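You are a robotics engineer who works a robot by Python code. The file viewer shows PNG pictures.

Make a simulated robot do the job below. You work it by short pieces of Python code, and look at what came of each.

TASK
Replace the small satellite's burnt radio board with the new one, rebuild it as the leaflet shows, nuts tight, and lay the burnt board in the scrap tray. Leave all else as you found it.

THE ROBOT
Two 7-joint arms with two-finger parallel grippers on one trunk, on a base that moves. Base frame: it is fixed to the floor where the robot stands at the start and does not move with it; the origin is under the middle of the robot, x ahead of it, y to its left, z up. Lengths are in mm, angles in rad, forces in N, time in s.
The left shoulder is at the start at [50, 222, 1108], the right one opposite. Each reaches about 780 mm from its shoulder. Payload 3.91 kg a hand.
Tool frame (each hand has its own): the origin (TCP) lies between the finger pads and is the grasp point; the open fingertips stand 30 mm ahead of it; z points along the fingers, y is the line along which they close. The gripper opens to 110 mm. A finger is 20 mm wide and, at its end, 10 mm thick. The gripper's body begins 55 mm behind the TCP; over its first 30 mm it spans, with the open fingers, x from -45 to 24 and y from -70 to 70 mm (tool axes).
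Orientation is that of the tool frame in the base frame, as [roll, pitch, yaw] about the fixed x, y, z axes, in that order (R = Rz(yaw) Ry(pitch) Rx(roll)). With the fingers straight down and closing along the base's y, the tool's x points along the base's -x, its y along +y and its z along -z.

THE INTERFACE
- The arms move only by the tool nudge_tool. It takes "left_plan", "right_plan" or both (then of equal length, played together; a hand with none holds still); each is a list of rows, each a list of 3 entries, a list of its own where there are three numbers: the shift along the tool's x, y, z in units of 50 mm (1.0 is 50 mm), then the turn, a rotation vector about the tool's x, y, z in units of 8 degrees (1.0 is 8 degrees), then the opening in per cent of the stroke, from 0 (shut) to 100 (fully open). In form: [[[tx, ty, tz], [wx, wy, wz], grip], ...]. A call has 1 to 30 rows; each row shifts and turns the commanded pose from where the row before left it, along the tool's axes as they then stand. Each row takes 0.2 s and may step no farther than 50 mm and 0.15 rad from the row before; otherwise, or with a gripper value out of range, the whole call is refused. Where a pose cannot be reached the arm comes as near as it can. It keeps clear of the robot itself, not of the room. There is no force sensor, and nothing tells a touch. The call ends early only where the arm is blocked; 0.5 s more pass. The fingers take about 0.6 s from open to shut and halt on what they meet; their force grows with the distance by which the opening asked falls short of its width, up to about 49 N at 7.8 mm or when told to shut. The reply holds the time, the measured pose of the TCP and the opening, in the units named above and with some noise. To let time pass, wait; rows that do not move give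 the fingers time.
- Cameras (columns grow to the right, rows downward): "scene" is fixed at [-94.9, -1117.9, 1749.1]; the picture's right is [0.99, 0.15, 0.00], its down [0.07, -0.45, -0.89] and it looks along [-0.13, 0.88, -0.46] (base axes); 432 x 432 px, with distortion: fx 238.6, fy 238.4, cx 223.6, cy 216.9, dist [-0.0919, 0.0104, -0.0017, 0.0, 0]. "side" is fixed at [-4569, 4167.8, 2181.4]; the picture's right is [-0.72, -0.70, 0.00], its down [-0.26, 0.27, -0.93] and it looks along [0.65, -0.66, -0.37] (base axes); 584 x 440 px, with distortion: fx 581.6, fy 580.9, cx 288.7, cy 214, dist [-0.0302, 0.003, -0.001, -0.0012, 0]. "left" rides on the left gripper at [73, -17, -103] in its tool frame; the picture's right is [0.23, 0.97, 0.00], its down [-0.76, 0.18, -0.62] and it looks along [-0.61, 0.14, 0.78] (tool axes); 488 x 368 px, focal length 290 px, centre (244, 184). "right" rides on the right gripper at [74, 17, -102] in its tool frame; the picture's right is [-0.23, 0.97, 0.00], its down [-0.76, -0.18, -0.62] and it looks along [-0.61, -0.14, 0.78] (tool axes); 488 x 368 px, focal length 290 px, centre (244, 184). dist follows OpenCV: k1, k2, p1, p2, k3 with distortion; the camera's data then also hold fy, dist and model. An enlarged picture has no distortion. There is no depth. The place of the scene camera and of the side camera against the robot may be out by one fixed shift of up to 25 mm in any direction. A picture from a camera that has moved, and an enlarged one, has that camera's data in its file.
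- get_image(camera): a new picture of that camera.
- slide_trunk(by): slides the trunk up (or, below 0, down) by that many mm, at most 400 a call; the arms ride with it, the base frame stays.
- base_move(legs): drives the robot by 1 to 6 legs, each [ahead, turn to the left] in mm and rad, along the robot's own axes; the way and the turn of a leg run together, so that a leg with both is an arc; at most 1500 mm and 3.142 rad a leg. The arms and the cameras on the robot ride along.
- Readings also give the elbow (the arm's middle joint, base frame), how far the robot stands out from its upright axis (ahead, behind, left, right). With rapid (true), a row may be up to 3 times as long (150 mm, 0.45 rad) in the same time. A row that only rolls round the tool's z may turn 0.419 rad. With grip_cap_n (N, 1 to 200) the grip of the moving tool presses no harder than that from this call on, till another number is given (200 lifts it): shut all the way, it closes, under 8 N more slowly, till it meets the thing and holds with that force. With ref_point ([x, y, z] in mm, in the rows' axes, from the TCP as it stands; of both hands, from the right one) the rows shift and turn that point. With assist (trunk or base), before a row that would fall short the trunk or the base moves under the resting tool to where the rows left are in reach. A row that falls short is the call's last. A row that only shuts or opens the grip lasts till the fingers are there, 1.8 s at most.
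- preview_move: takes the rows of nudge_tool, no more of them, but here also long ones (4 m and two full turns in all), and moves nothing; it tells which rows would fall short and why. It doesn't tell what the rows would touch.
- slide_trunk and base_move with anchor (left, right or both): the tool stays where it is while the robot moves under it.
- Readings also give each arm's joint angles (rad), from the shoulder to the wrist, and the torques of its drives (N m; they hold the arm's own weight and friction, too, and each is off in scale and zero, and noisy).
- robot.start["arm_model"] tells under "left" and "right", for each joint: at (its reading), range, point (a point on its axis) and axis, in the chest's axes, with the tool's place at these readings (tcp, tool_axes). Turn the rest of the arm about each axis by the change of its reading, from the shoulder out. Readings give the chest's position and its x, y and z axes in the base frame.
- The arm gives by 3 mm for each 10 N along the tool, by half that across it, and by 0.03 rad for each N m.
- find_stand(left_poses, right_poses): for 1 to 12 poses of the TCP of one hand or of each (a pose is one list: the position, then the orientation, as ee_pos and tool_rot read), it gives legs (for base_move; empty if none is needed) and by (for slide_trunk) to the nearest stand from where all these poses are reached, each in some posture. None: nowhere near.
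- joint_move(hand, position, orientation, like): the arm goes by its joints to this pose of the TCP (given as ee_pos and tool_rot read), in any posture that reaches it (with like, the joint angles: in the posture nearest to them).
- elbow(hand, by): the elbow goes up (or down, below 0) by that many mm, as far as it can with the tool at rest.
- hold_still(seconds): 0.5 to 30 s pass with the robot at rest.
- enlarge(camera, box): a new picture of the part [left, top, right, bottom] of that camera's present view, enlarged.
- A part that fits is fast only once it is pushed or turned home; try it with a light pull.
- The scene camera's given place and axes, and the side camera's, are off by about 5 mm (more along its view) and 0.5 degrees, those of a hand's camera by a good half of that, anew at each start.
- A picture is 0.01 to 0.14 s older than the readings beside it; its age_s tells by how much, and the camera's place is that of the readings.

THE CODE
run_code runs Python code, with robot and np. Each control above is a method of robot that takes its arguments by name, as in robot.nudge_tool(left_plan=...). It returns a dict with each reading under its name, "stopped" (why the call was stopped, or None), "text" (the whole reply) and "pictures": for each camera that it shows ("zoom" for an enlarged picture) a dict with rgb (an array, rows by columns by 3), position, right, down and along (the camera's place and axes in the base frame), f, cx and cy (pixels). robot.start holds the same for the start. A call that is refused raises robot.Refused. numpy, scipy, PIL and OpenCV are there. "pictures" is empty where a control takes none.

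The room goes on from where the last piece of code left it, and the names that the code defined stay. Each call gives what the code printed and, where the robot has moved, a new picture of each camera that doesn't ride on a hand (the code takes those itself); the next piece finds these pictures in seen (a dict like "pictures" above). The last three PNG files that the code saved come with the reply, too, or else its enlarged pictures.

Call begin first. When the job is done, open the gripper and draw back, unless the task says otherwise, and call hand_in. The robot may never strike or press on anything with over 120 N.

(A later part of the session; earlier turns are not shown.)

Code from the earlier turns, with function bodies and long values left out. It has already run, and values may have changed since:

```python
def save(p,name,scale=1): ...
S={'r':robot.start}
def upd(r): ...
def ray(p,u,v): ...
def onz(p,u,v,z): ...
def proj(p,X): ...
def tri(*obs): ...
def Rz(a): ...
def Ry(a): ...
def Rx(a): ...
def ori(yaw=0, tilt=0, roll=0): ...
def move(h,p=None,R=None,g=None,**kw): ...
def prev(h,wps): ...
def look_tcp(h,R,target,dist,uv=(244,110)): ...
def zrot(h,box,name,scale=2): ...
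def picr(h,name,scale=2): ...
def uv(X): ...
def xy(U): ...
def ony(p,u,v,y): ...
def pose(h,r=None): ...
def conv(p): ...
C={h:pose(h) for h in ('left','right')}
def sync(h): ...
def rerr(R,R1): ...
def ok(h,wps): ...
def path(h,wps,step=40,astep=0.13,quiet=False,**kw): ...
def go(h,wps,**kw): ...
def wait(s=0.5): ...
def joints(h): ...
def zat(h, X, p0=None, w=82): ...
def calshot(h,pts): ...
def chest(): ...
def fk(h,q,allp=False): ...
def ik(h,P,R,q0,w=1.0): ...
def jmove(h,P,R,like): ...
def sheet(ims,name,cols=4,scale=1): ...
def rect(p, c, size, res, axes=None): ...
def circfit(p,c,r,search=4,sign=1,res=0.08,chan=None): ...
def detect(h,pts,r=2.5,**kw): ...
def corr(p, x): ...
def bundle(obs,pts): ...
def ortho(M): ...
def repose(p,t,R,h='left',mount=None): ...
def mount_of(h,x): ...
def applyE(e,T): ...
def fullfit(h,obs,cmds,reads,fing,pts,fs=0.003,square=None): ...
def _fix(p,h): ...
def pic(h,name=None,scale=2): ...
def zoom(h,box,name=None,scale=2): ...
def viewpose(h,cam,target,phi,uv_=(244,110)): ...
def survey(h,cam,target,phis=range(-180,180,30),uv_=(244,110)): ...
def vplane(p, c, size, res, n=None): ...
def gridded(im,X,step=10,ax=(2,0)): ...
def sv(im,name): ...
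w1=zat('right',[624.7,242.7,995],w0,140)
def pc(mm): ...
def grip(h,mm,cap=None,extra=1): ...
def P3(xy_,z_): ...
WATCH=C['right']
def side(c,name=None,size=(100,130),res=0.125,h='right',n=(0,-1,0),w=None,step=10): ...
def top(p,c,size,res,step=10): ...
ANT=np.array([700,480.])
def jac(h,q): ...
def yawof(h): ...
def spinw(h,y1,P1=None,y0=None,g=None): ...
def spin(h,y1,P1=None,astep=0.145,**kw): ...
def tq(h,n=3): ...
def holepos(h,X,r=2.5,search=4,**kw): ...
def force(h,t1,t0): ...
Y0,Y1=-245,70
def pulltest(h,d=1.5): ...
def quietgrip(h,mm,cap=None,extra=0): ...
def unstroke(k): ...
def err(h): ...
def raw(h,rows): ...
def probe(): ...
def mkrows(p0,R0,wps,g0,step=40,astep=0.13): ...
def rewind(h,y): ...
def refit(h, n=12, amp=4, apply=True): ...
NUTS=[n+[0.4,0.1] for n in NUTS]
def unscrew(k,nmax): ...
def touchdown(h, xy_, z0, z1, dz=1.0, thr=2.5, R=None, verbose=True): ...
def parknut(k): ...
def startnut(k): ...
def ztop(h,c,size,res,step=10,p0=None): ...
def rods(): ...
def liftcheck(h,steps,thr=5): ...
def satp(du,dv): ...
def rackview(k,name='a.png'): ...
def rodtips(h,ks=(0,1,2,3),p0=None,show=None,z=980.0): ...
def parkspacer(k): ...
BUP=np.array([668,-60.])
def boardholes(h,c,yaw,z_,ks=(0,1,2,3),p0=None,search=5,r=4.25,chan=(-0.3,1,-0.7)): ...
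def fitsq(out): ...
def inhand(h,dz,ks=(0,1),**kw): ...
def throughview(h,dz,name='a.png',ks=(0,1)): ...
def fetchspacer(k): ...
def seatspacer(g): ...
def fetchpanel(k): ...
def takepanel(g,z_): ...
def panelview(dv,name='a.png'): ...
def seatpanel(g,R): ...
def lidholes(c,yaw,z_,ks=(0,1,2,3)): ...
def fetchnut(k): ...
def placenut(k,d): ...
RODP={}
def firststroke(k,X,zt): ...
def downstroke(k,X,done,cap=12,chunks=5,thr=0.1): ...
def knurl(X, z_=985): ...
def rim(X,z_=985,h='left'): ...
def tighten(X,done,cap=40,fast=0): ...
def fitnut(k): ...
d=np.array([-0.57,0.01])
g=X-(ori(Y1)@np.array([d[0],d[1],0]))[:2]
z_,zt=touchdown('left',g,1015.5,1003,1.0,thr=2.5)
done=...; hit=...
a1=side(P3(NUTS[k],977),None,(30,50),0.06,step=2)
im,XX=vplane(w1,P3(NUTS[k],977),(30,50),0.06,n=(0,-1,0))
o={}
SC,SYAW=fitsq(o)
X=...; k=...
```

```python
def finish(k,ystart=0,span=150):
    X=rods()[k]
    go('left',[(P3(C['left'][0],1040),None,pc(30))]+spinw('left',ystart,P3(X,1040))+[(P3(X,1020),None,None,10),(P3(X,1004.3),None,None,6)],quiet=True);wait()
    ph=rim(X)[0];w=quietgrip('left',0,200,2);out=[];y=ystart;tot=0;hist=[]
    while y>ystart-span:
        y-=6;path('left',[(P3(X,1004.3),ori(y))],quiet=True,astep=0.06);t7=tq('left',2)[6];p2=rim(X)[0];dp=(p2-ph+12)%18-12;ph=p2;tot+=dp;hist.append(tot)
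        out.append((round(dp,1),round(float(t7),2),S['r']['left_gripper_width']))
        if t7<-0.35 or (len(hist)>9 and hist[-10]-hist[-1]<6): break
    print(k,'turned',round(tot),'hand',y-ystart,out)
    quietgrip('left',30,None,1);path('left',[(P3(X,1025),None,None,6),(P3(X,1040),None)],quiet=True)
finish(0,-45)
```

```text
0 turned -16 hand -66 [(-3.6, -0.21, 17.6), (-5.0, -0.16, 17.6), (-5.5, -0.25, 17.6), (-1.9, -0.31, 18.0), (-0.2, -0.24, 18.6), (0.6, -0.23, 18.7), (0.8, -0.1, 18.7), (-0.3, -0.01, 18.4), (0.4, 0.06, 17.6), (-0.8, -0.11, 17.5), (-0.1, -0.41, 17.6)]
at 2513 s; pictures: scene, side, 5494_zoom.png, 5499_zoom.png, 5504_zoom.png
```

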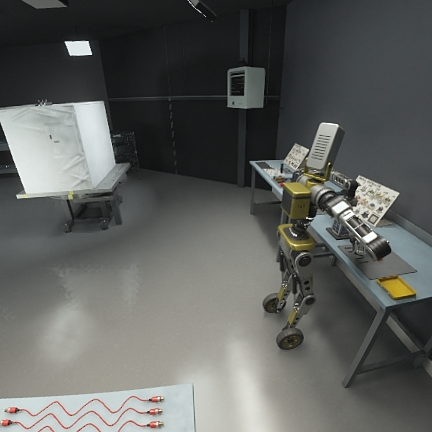

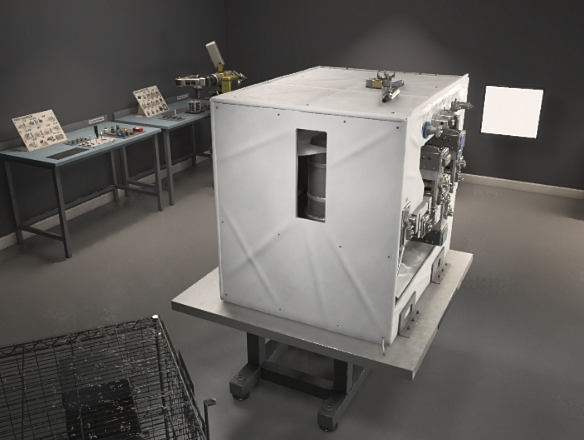

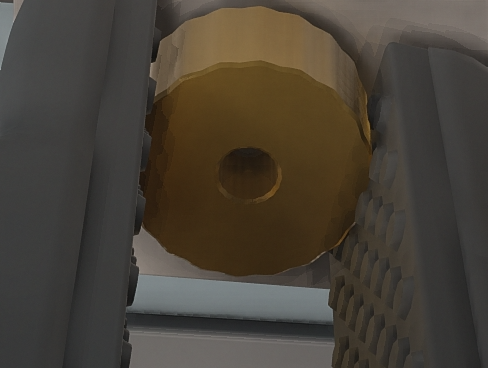

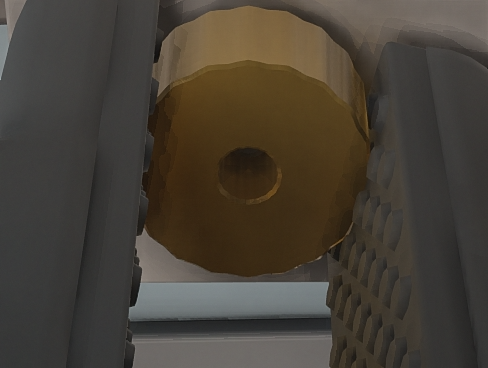

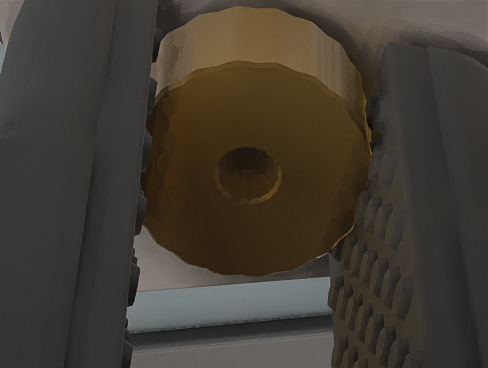

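```python
for k in (2,1,3): finish(k,-45)
go('left',spinw('left',0,P3(SC,1055),g=pc(90)));refit('left',12);wait()
o={}
for k in range(4):
    Y,rr,sc=holepos('left',P3(rods()[k],985));o[k]=Y[:2];print(k,Y.round(2),sc)
SC,SYAW=fitsq(o)
sv(ztop('left',P3(SC,971.2),120,0.14)[0],'a.png')
side(P3(satp(0,-30),975),'b.png',(50,120),0.1,step=5);
```

```text
2 turned -20 hand -72 [(-2.9, -0.2, 17.5), (-5.4, -0.19, 17.5), (-6.1, -0.18, 17.5), (-5.5, -0.25, 17.5), (-0.6, -0.32, 17.8), (0.1, -0.21, 18.5), (0.7, -0.17, 18.6), (1.1, -0.12, 18.6), (-1.1, -0.03, 18.3), (1.2, 0.08, 17.7), (-0.7, -0.22, 17.2), (-1.2, -0.34, 17.8)]
1 turned -74 hand -150 [(-1.2, -0.14, 18.6), (-4.1, -0.14, 18.8), (0.0, -0.1, 18.8), (-0.3, -0.05, 18.5), (-0.3, 0.0, 18.0), (-5.3, -0.01, 17.4), (-0.5, -0.2, 17.4), (-10.4, -0.18, 18.0), (-6.6, -0.26, 18.5), (-4.5, -0.14, 18.7), (-3.3, -0.2, 18.6), (-7.4, -0.12, 18.6), (3.9, -0.03, 18.2), (-6.9, 0.04, 18.1), (-9.7, -0.08, 17.6), (-8.4, -0.21, 17.5), (-4.4, -0.19, 18.1), (-0.7, -0.21, 18.4), (-1.4, -0.14, 18.7), (0.6, -0.1, 18.8), (-0.4, -0.08, 18.5), (0.8, 0.02, 18.1), (-1.1, 0.07, 18.0), (-0.8, -0.18, 17.4), (-1.7, -0.27, 17.6)]
3 turned -46 hand -150 [(-3.6, -0.19, 17.5), (-5.4, -0.12, 17.5), (-5.6, -0.2, 17.5), (-5.5, -0.2, 17.6), (-5.9, -0.17, 17.6), (-3.7, -0.21, 18.0), (-1.7, -0.17, 18.1), (-1.2, -0.16, 18.5), (-1.2, -0.12, 18.5), (-0.3, -0.12, 18.5), (-0.1, -0.03, 18.3), (0.6, 0.08, 18.1), (-0.3, -0.09, 17.3), (-1.2, -0.21, 17.6), (-1.7, -0.19, 18.1), (-2.1, -0.2, 18.4), (-1.4, -0.15, 18.6), (-0.3, -0.14, 18.7), (0.1, -0.06, 18.4), (-0.4, 0.01, 18.2), (0.6, 0.07, 17.7), (-1.3, -0.17, 17.1), (-1.5, -0.25, 17.7), (-1.8, -0.18, 18.4), (-1.4, -0.16, 18.4)]
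left at [ 625.6  242.1 1055. ] err [ 0.68 -0.69  0.03] rot [ 0.06 -0.12 -0.14] w 89.2
left offset [ 0.24 -0.24  0.04] sd [0.62 0.78 0.78] rot [ 0.05  0.15 -0.09] sd [0.1  0.11 0.09]
0 [594.58 212.87 985.  ] 0.7746156298221445
1 [595.22 273.03 985.  ] 0.7520615895911054
2 [655.06 272.39 985.  ] 0.6417583591295279
3 [654.42 212.31 985.  ] 0.8641470423278199
centre [624.82 242.65] yaw -0.6 scale 0.9997
at 2638 s; pictures: scene, side, a.png, b.png
```

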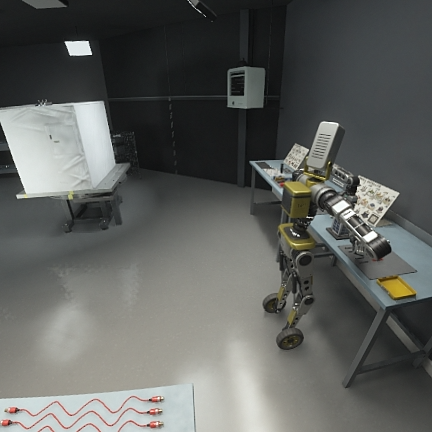

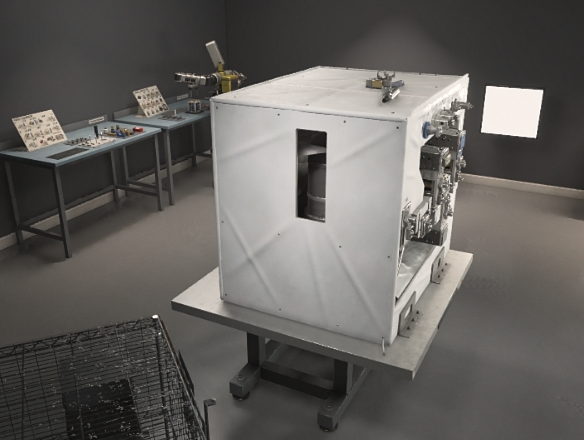

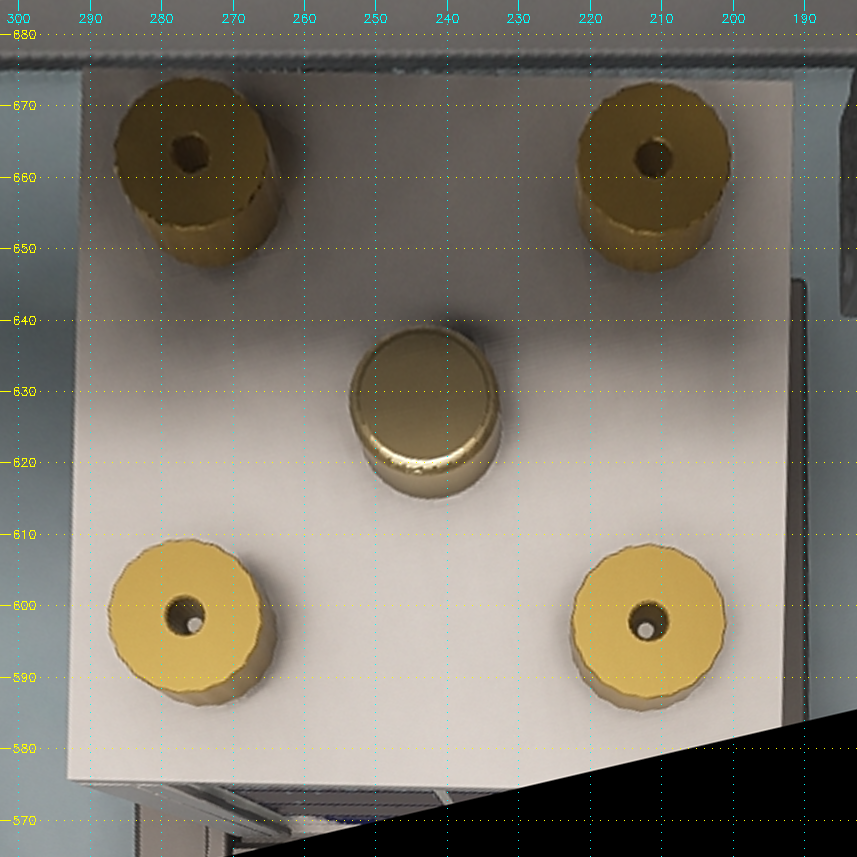

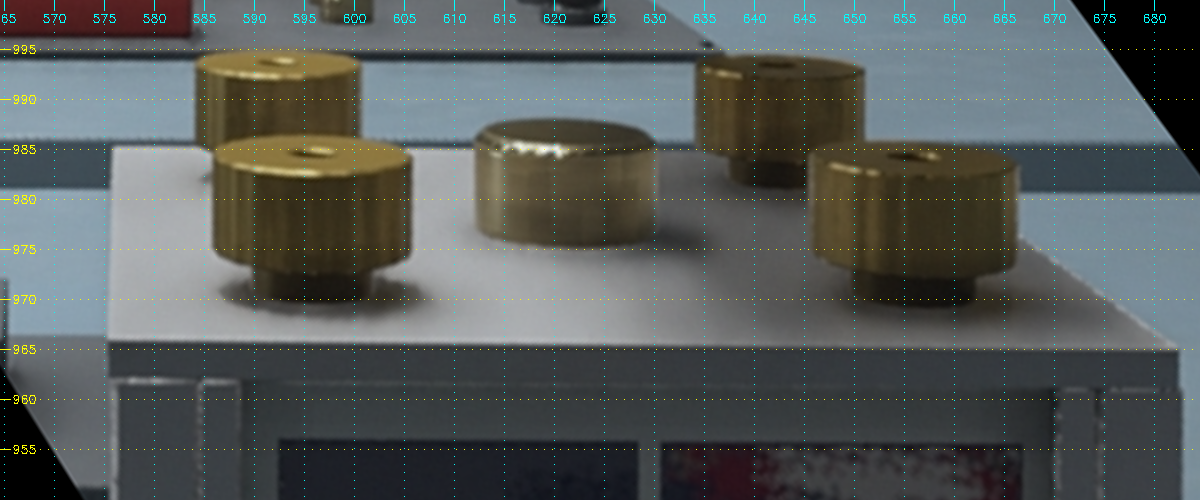

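```python
Y,rr,sc=holepos('left',P3(SC,982.2),r=8.9,search=2,sign=1,chan=(-1,-0.5,1.5));print('stub',Y,rr,sc)
go('left',[(P3(SC,1070),None,pc(40)),(P3(ANT,1070),ori(0)),(P3(ANT,955),None,None,25),(P3(ANT,925),None,None,10)]);wait()
sv(ztop('left',P3(ANT,912.5),36,0.06,2)[0],'a.png')
```

```text
stub [624.34 242.25 982.2 ] 9.790000000000001 0.4647475818405202
left at [701.2 477.9 925. ] err [ 1.23 -2.17  0.01] rot [ 0.06 -0.14  0.01] w 40.5
at 2643 s; pictures: scene, side, a.png
```

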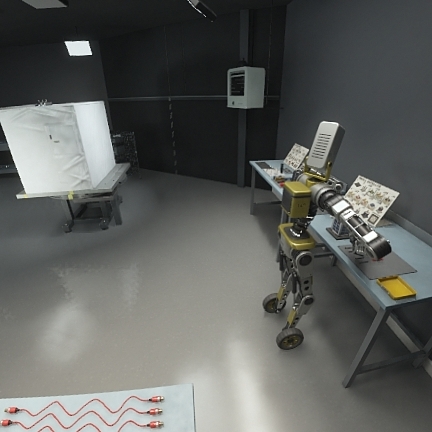

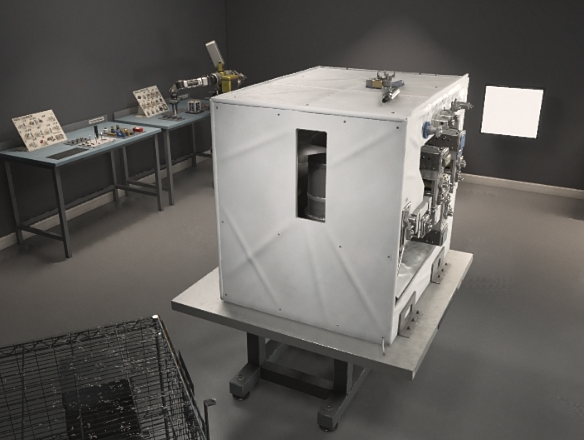

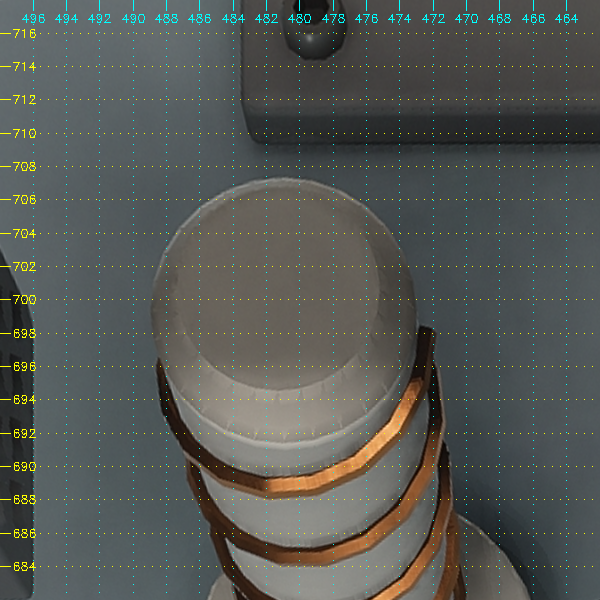

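```python
gA=np.array([699.7,480.9])
path('left',[(P3(gA,903.8),None,None,6)]);wait();grip('left',0,30,2)
path('left',[(P3(gA,910),None,None,3),(P3(gA,1070),None,None,25)]);
AG=np.array([624.8,242.4])
go('left',[(P3(AG,1075),ori(0),None,25),(P3(AG,1066),None,None,5)]);wait()
p0=pic('left');t=C['left'][0]
ims=[ztop('left',P3(AG,981),36,0.07,2,p0)[0],ztop('left',P3(AG,t[2]-53.8),36,0.07,2,p0)[0],ztop('left',P3(AG,t[2]+8.3),36,0.07,2,p0)[0]];sheet(ims,'b.png',3)
path('left',[(P3(AG,1040),None,None,5)]);wait()
side(P3(AG,985),'a.png',(40,60),0.06,step=2);
```

```text
left at [699.8 479.7 902.9] err [ 0.12 -1.18 -0.89] rot [-0.06 -0.03  0.01] w 40.5
left grip 0 -> 15.0
left at [ 699.4  480.9 1070.5] err [-0.34  0.    0.51] rot [-0.06 -0.14  0.01] w 15.0
left at [ 624.3  242.3 1067.1] err [-0.54 -0.08  1.06] rot [ 0.06 -0.03  0.01] w 15.0
left at [ 625.1  242.6 1040.3] err [0.29 0.21 0.26] rot [-0.06 -0.03  0.01] w 15.0
at 2654 s; pictures: scene, side, b.png, a.png
```

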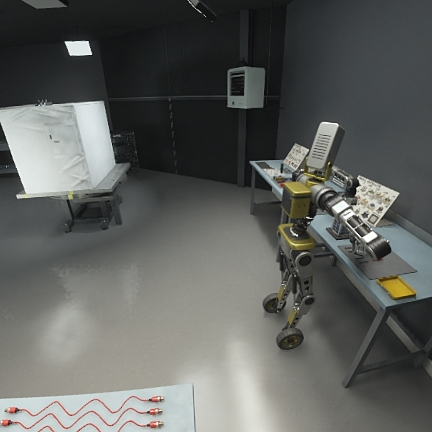

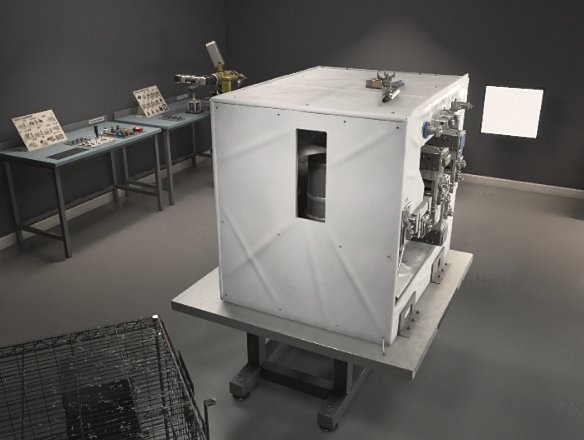

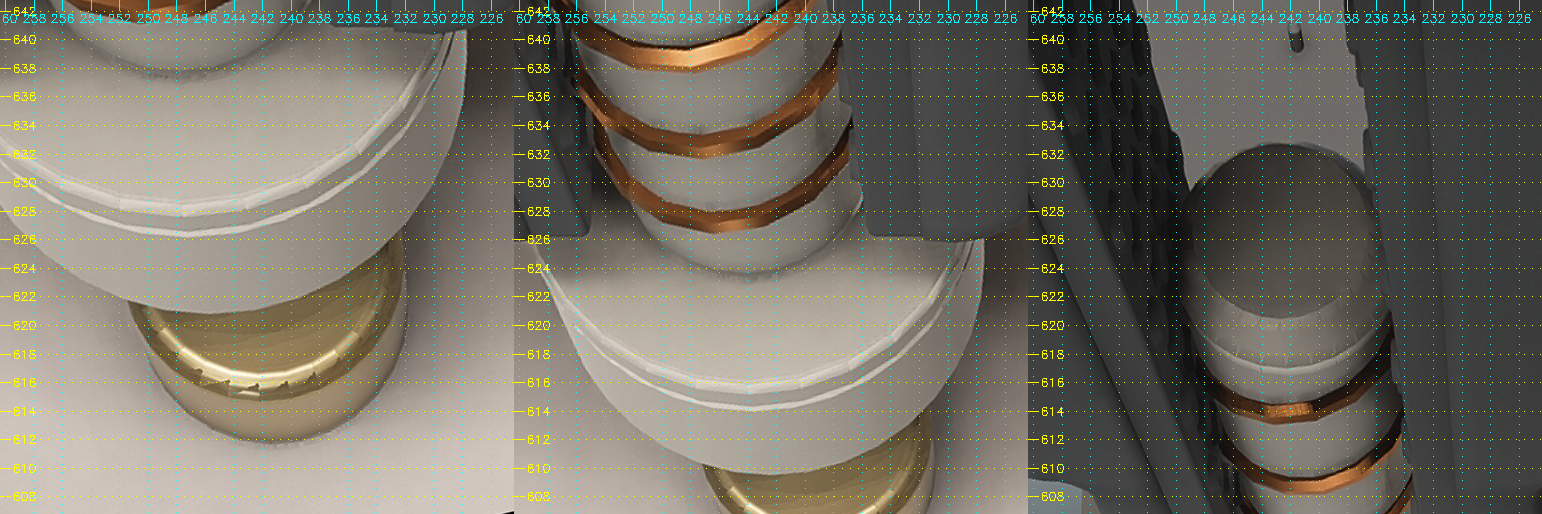

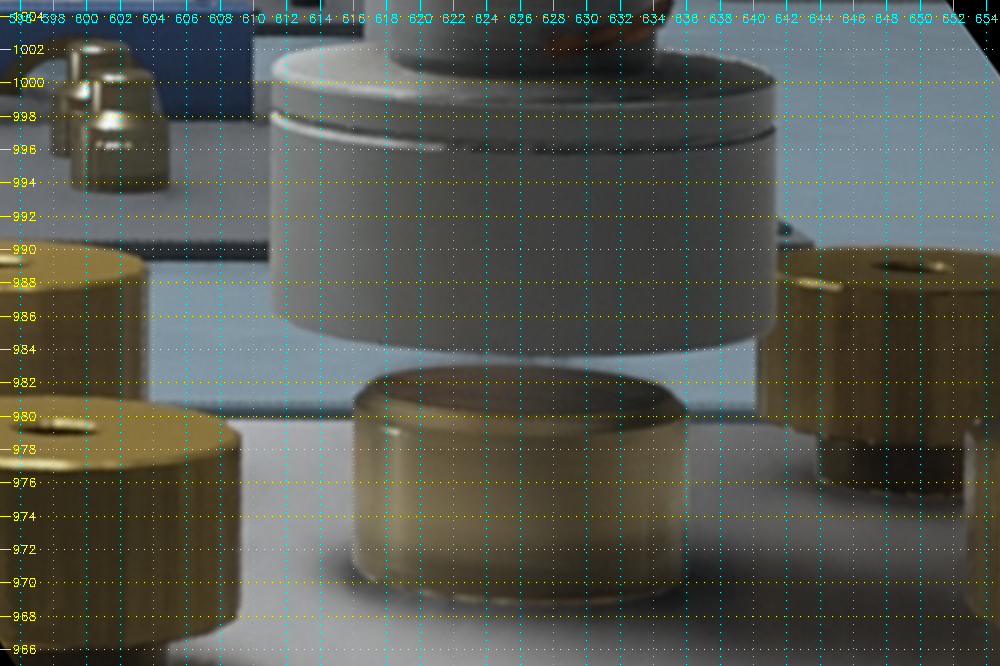

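```python
AG=AG+[-0.1,-0.4]
z_,zt=touchdown('left',AG,1038,1019,1.0,thr=12);print(z_,zt)
side(P3(AG,985),'a.png',(40,60),0.06,step=2);
```

```text
[(1037.0, [0.1, 0.1, -0.4]), (1036.0, [0.2, -0.1, -0.1]), (1035.0, [0.2, -0.0, -0.2]), (1034.0, [0.1, 0.1, 0.0]), (1033.0, [0.3, 0.0, -0.5]), (1032.0, [0.2, -0.1, -0.3]), (1031.0, [0.1, 0.0, -0.2]), (1030.0, [-0.0, -0.0, -0.4]), (1029.0, [0.0, 0.2, -0.1]), (1028.0, [0.2, -0.1, 0.1]), (1027.0, [0.2, 0.0, -0.1]), (1026.0, [0.2, 0.0, -0.2]), (1025.0, [0.4, 1.3, 0.8]), (1024.0, [0.1, 0.8, 2.9]), (1023.0, [-0.1, 0.9, 5.6]), (1022.0, [-0.5, 1.1, 8.7]), (1021.0, [-0.5, 1.4, 11.3]), (1020.0, [-0.7, 1.6, 14.1])]
1020.0 1024.2160981629083
at 2681 s; pictures: scene, side, a.png
```

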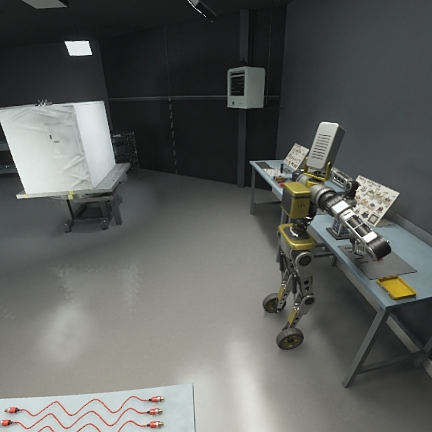

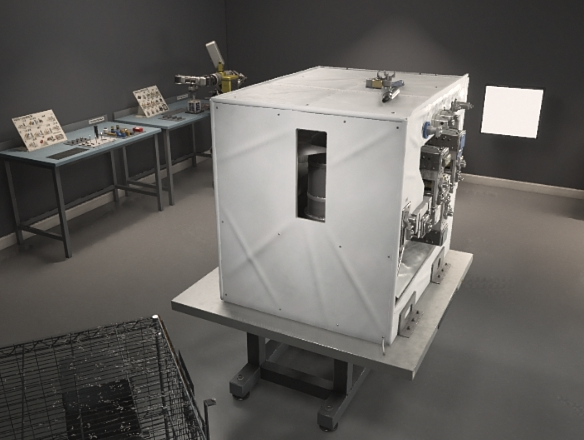

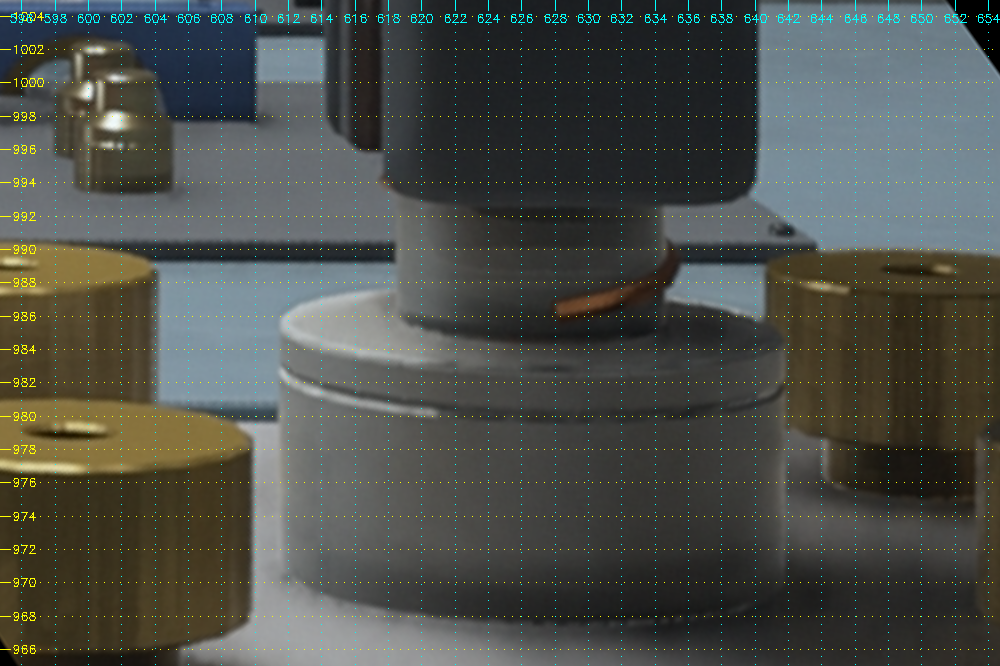

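```python
path('left',[(P3(AG,1024.6),None)],quiet=True);grip('left',40)
path('left',[(P3(AG,1085),None,None,10),(P3(AG,1110),None)],quiet=True);wait()
a1=side([624.7,212.7,990],None,(120,130),0.18)
a0=gridded(*vplane(w1,[624.7,212.7,990],(120,130),0.18,n=[0,-1,0]));sheet([a0,a1],'a.png',2)
go('left',[([560,480,1130],ori(0),100)])
go('right',[(WATCH[0]+[0,0,70],WATCH[1]),([600,0,1100],ori(0))]);refit('right',8)
go('right',[([590,-300,1030],ori(0))]);wait()
p0=pic('right','c.png');sv(top(p0,[605,-315,870],(200,200),0.25,20),'b.png')
```

```text
left grip 40 -> 39.9
left at [ 560.5  478.7 1130.8] err [ 0.55 -1.32  0.84] rot [-0.12 -0.26  0.01] w 109.9
right at [ 600.3    0.1 1100.3] err [0.24 0.14 0.26] rot [0.21 0.   0.17] w 109.8
right offset [-0.57  0.44  0.51] sd [0.62 0.56 0.36] rot [ 0.   -0.05  0.11] sd [0.13 0.1  0.06]
right at [ 590.7 -300.5 1029.2] err [ 0.61 -0.46 -0.8 ] rot [ 0.06 -0.07  0.01] w 109.8
at 2705 s; pictures: scene, side, a.png, c.png, b.png
```

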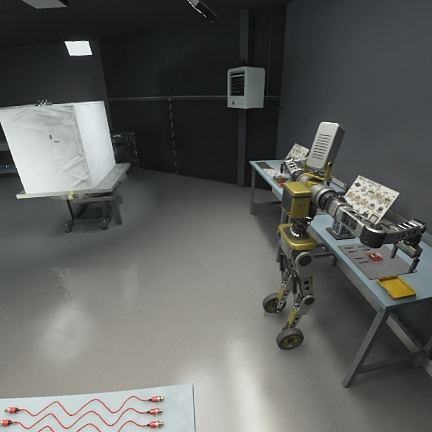

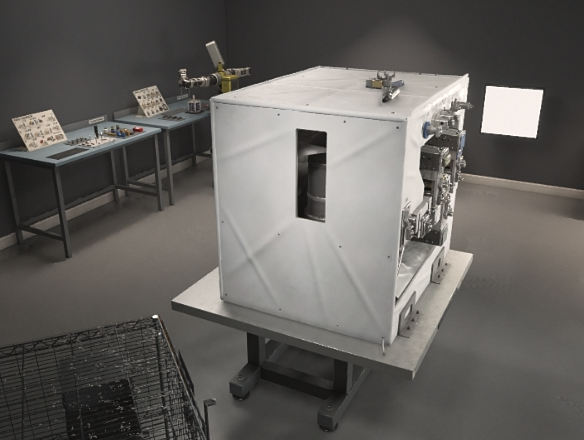

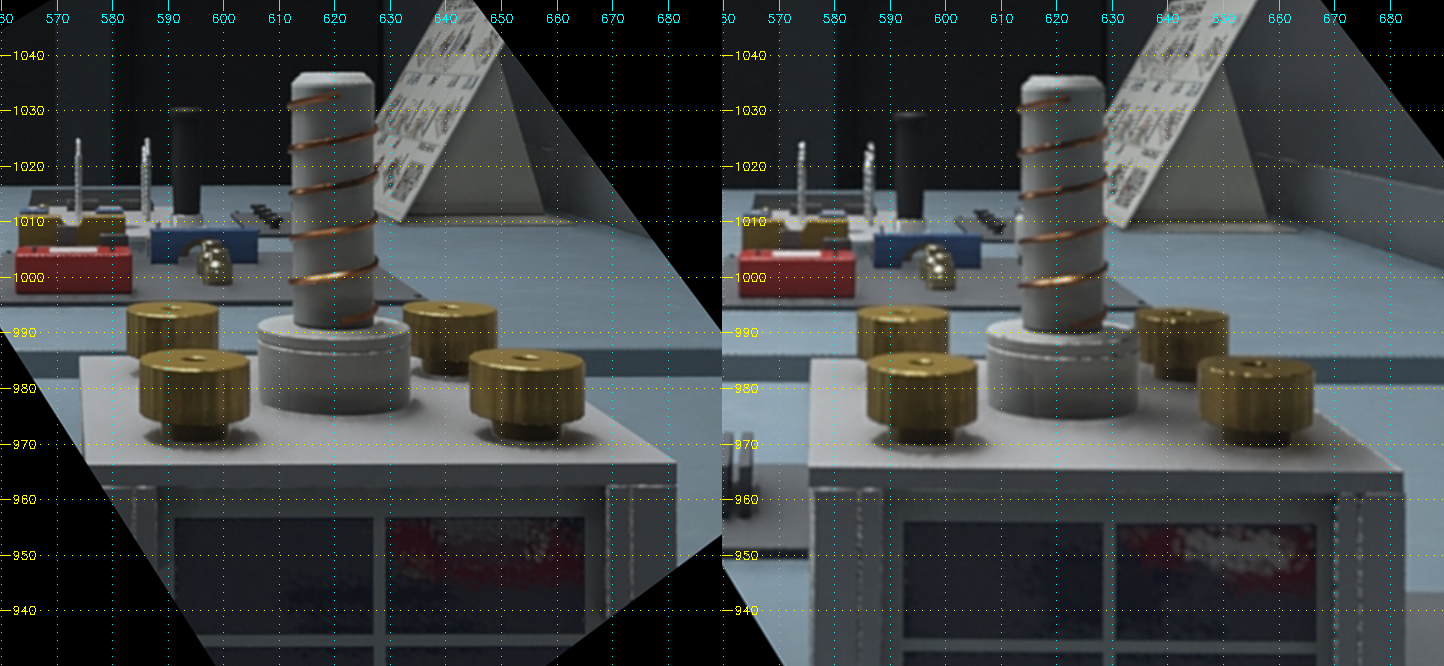

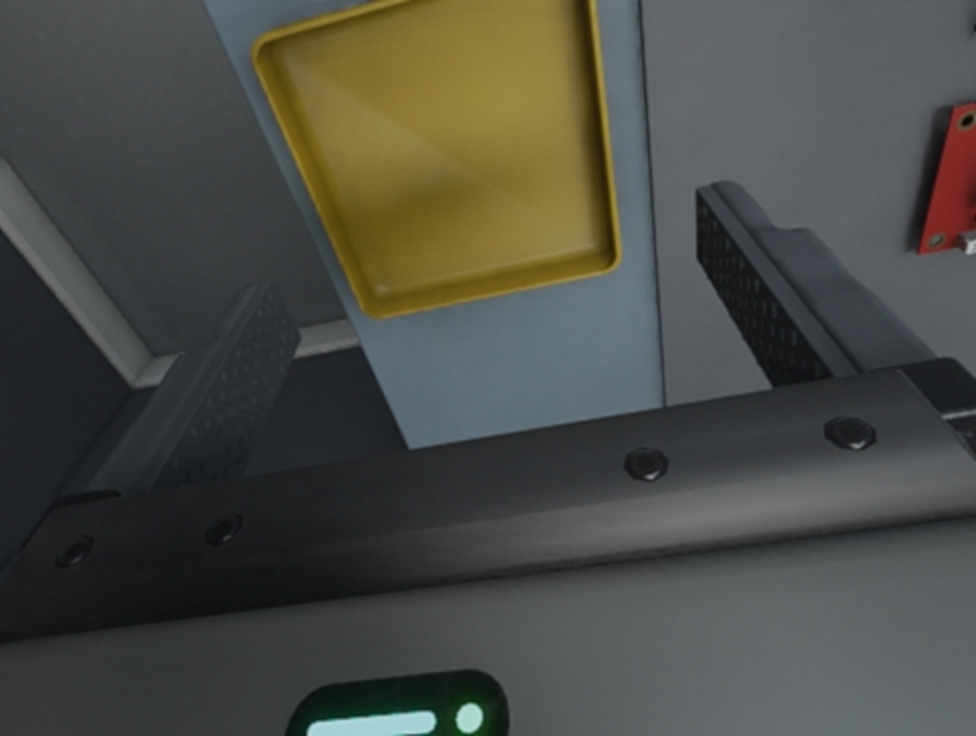

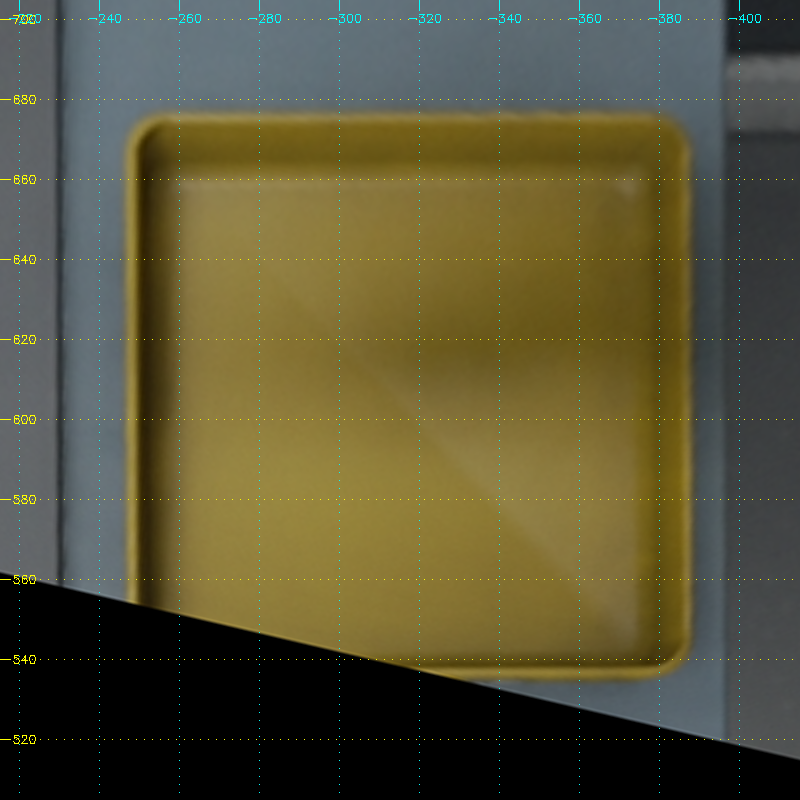

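```python
go('right',[(P3(BUP,1000),ori(0.3),pc(50)),(P3(BUP,930),None,None,25),(P3(BUP,910),None,None,8)]);wait()
c,y=fitsq(boardholes('right',BUP,0.3,865.6,ks=(0,1),search=4));g=BUP+np.clip(c-BUP,-3,3)
z_,zt=touchdown('right',g,901.8,897.8,2.0);assert zt is None
grip('right',0,30,2)
TR=np.array([606,-317.])
go('right',[(P3(g,904),None,None,3),(P3(g,960),None,None,15),(P3(TR,960),ori(0),None,30),(P3(TR,900),None,None,12)]);wait();pic('right','b.png')
z_,zt=touchdown('right',TR,895,882);print(zt);assert zt is not None
path('right',[(P3(TR,zt-0.1),None)],quiet=True);grip('right',52)
path('right',[(P3(TR,zt+25),None,None,8),(P3(TR,990),None,100)]);wait();pic('right','a.png');
```

```text
right at [669.4 -59.7 910.7] err [1.41 0.36 0.73] rot [-0.18 -0.01  0.01] w 50.1
0 [638.91 -90.25 865.6 ] 4.25 0.82
1 [638.35 -30.49 865.6 ] 4.25 0.79
centre [668.63 -60.09] yaw 0.53 scale 0.996
[(899.8, [0.2, -0.0, -0.0]), (897.8, [0.2, -0.0, -0.3])]
right grip 0 -> 34.9
right at [ 606.4 -317.6  900.4] err [ 0.47 -0.56  0.39] rot [-0.06  0.11 -0.21] w 34.9
[(894.0, [0.1, -0.1, 0.1]), (893.0, [0.0, 0.1, 0.3]), (892.0, [-0.1, 0.0, 0.5]), (891.0, [-0.1, -0.0, 0.1]), (890.0, [-0.1, 0.1, 0.1]), (889.0, [-0.1, 0.1, 0.4]), (888.0, [0.2, -0.3, 0.8]), (887.0, [0.3, -0.4, 0.3]), (886.0, [-0.3, -0.3, 2.8])]
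886.8361492905545
right grip 52 -> 51.8
right at [ 606.  -316.6  991.2] err [0.02 0.36 1.19] rot [-0.12 -0.01 -0.21] w 110.1
at 2739 s; pictures: scene, side, b.png, a.png
```

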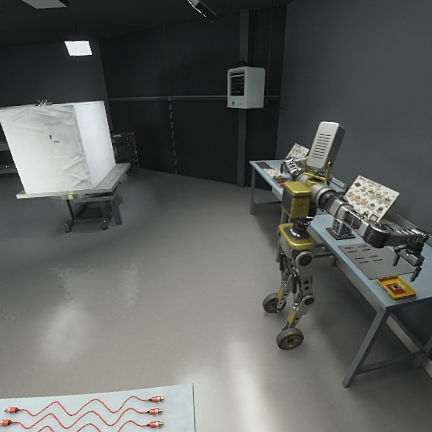

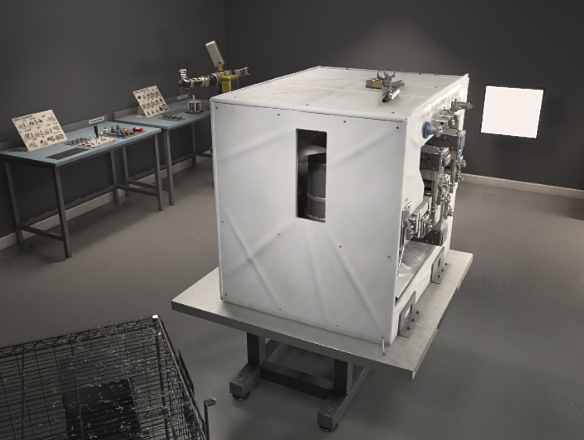

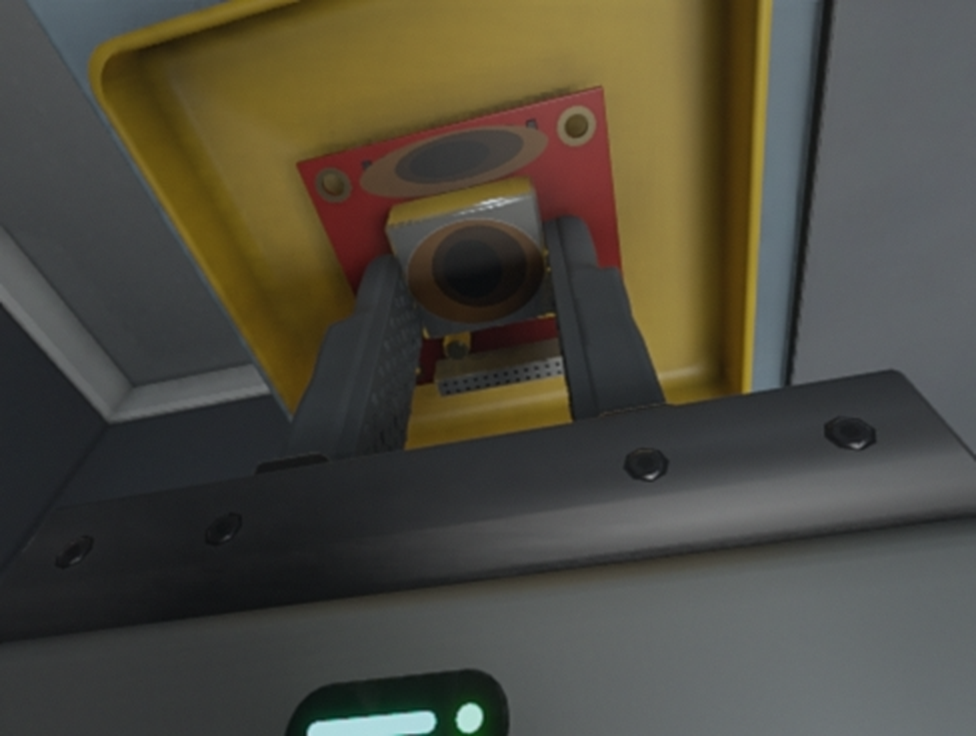

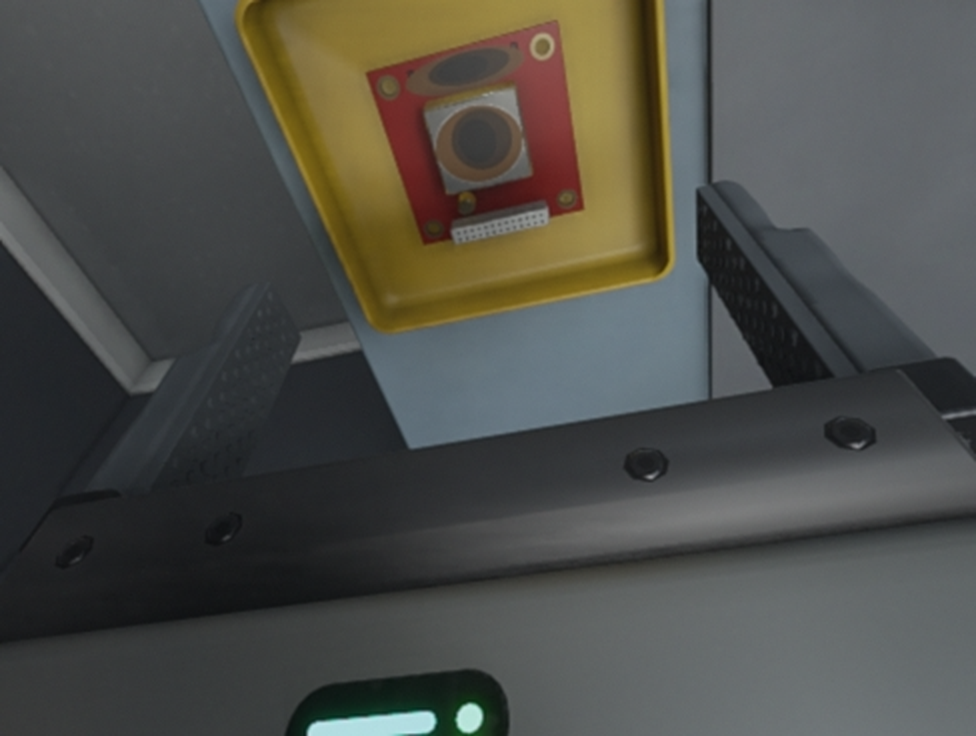

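```python
go('right',[([540,-150,1130],ori(0),100)]); wait()
pic('right','a.png'); pic('left','b.png')
```

```text
right at [ 540.1 -151.  1131.3] err [ 0.08 -0.99  1.26] rot [-0.24 -0.24 -0.21] w 110.1
at 2741 s; pictures: scene, side, a.png, b.png
```

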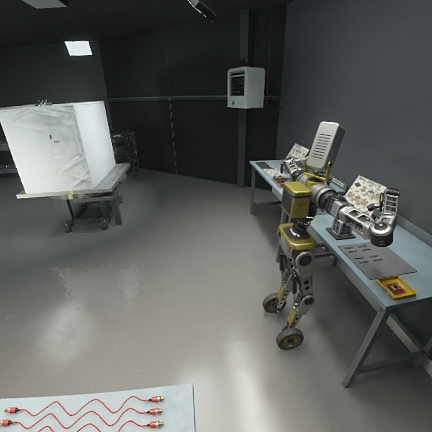

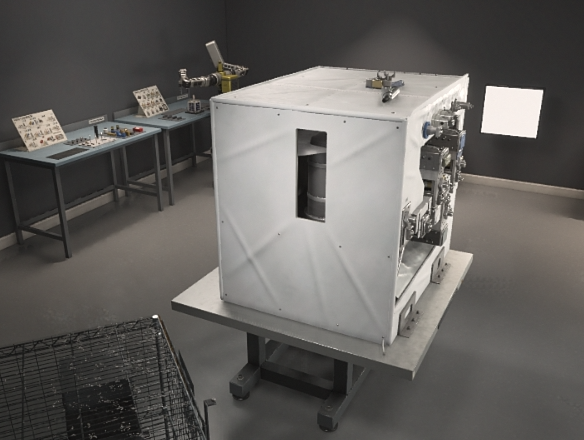

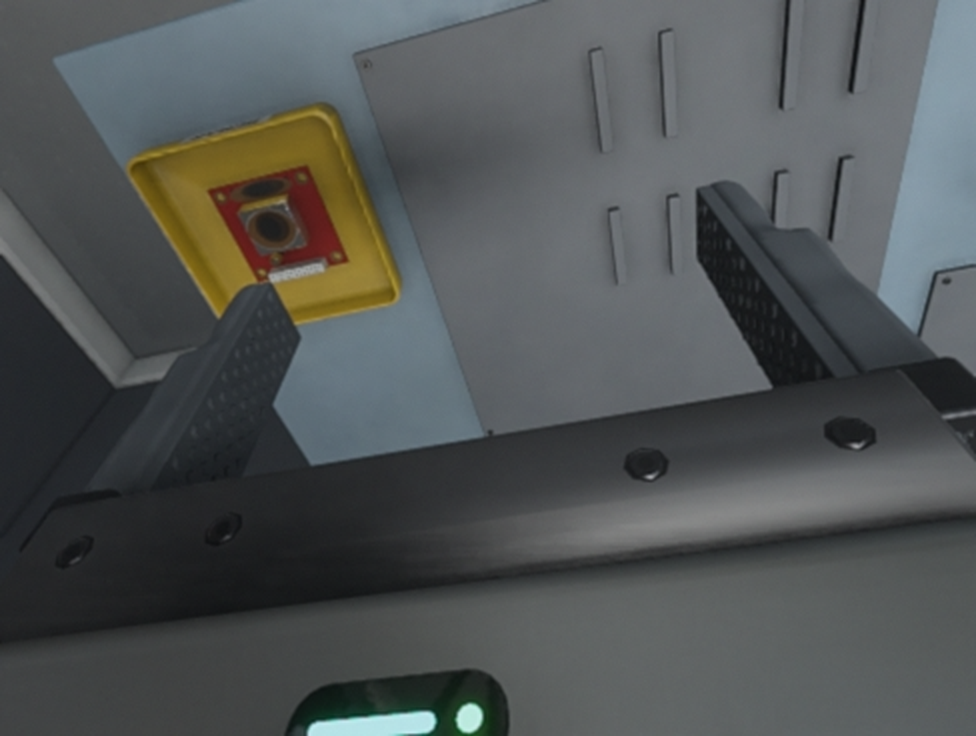

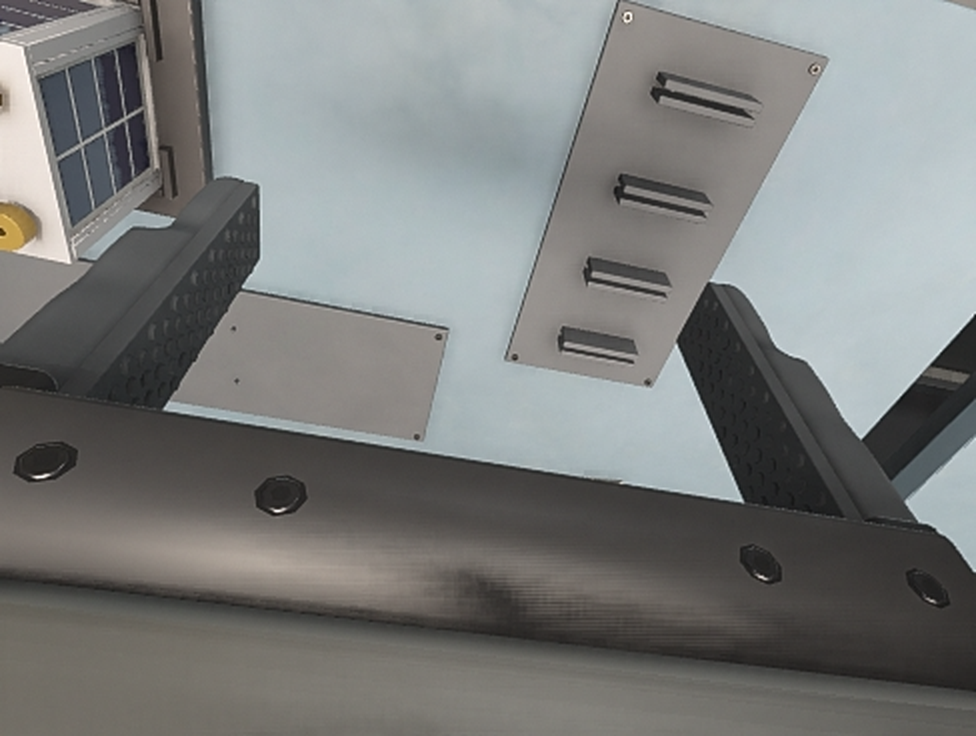

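Request:
hand_in()

```text
Handed in.
```

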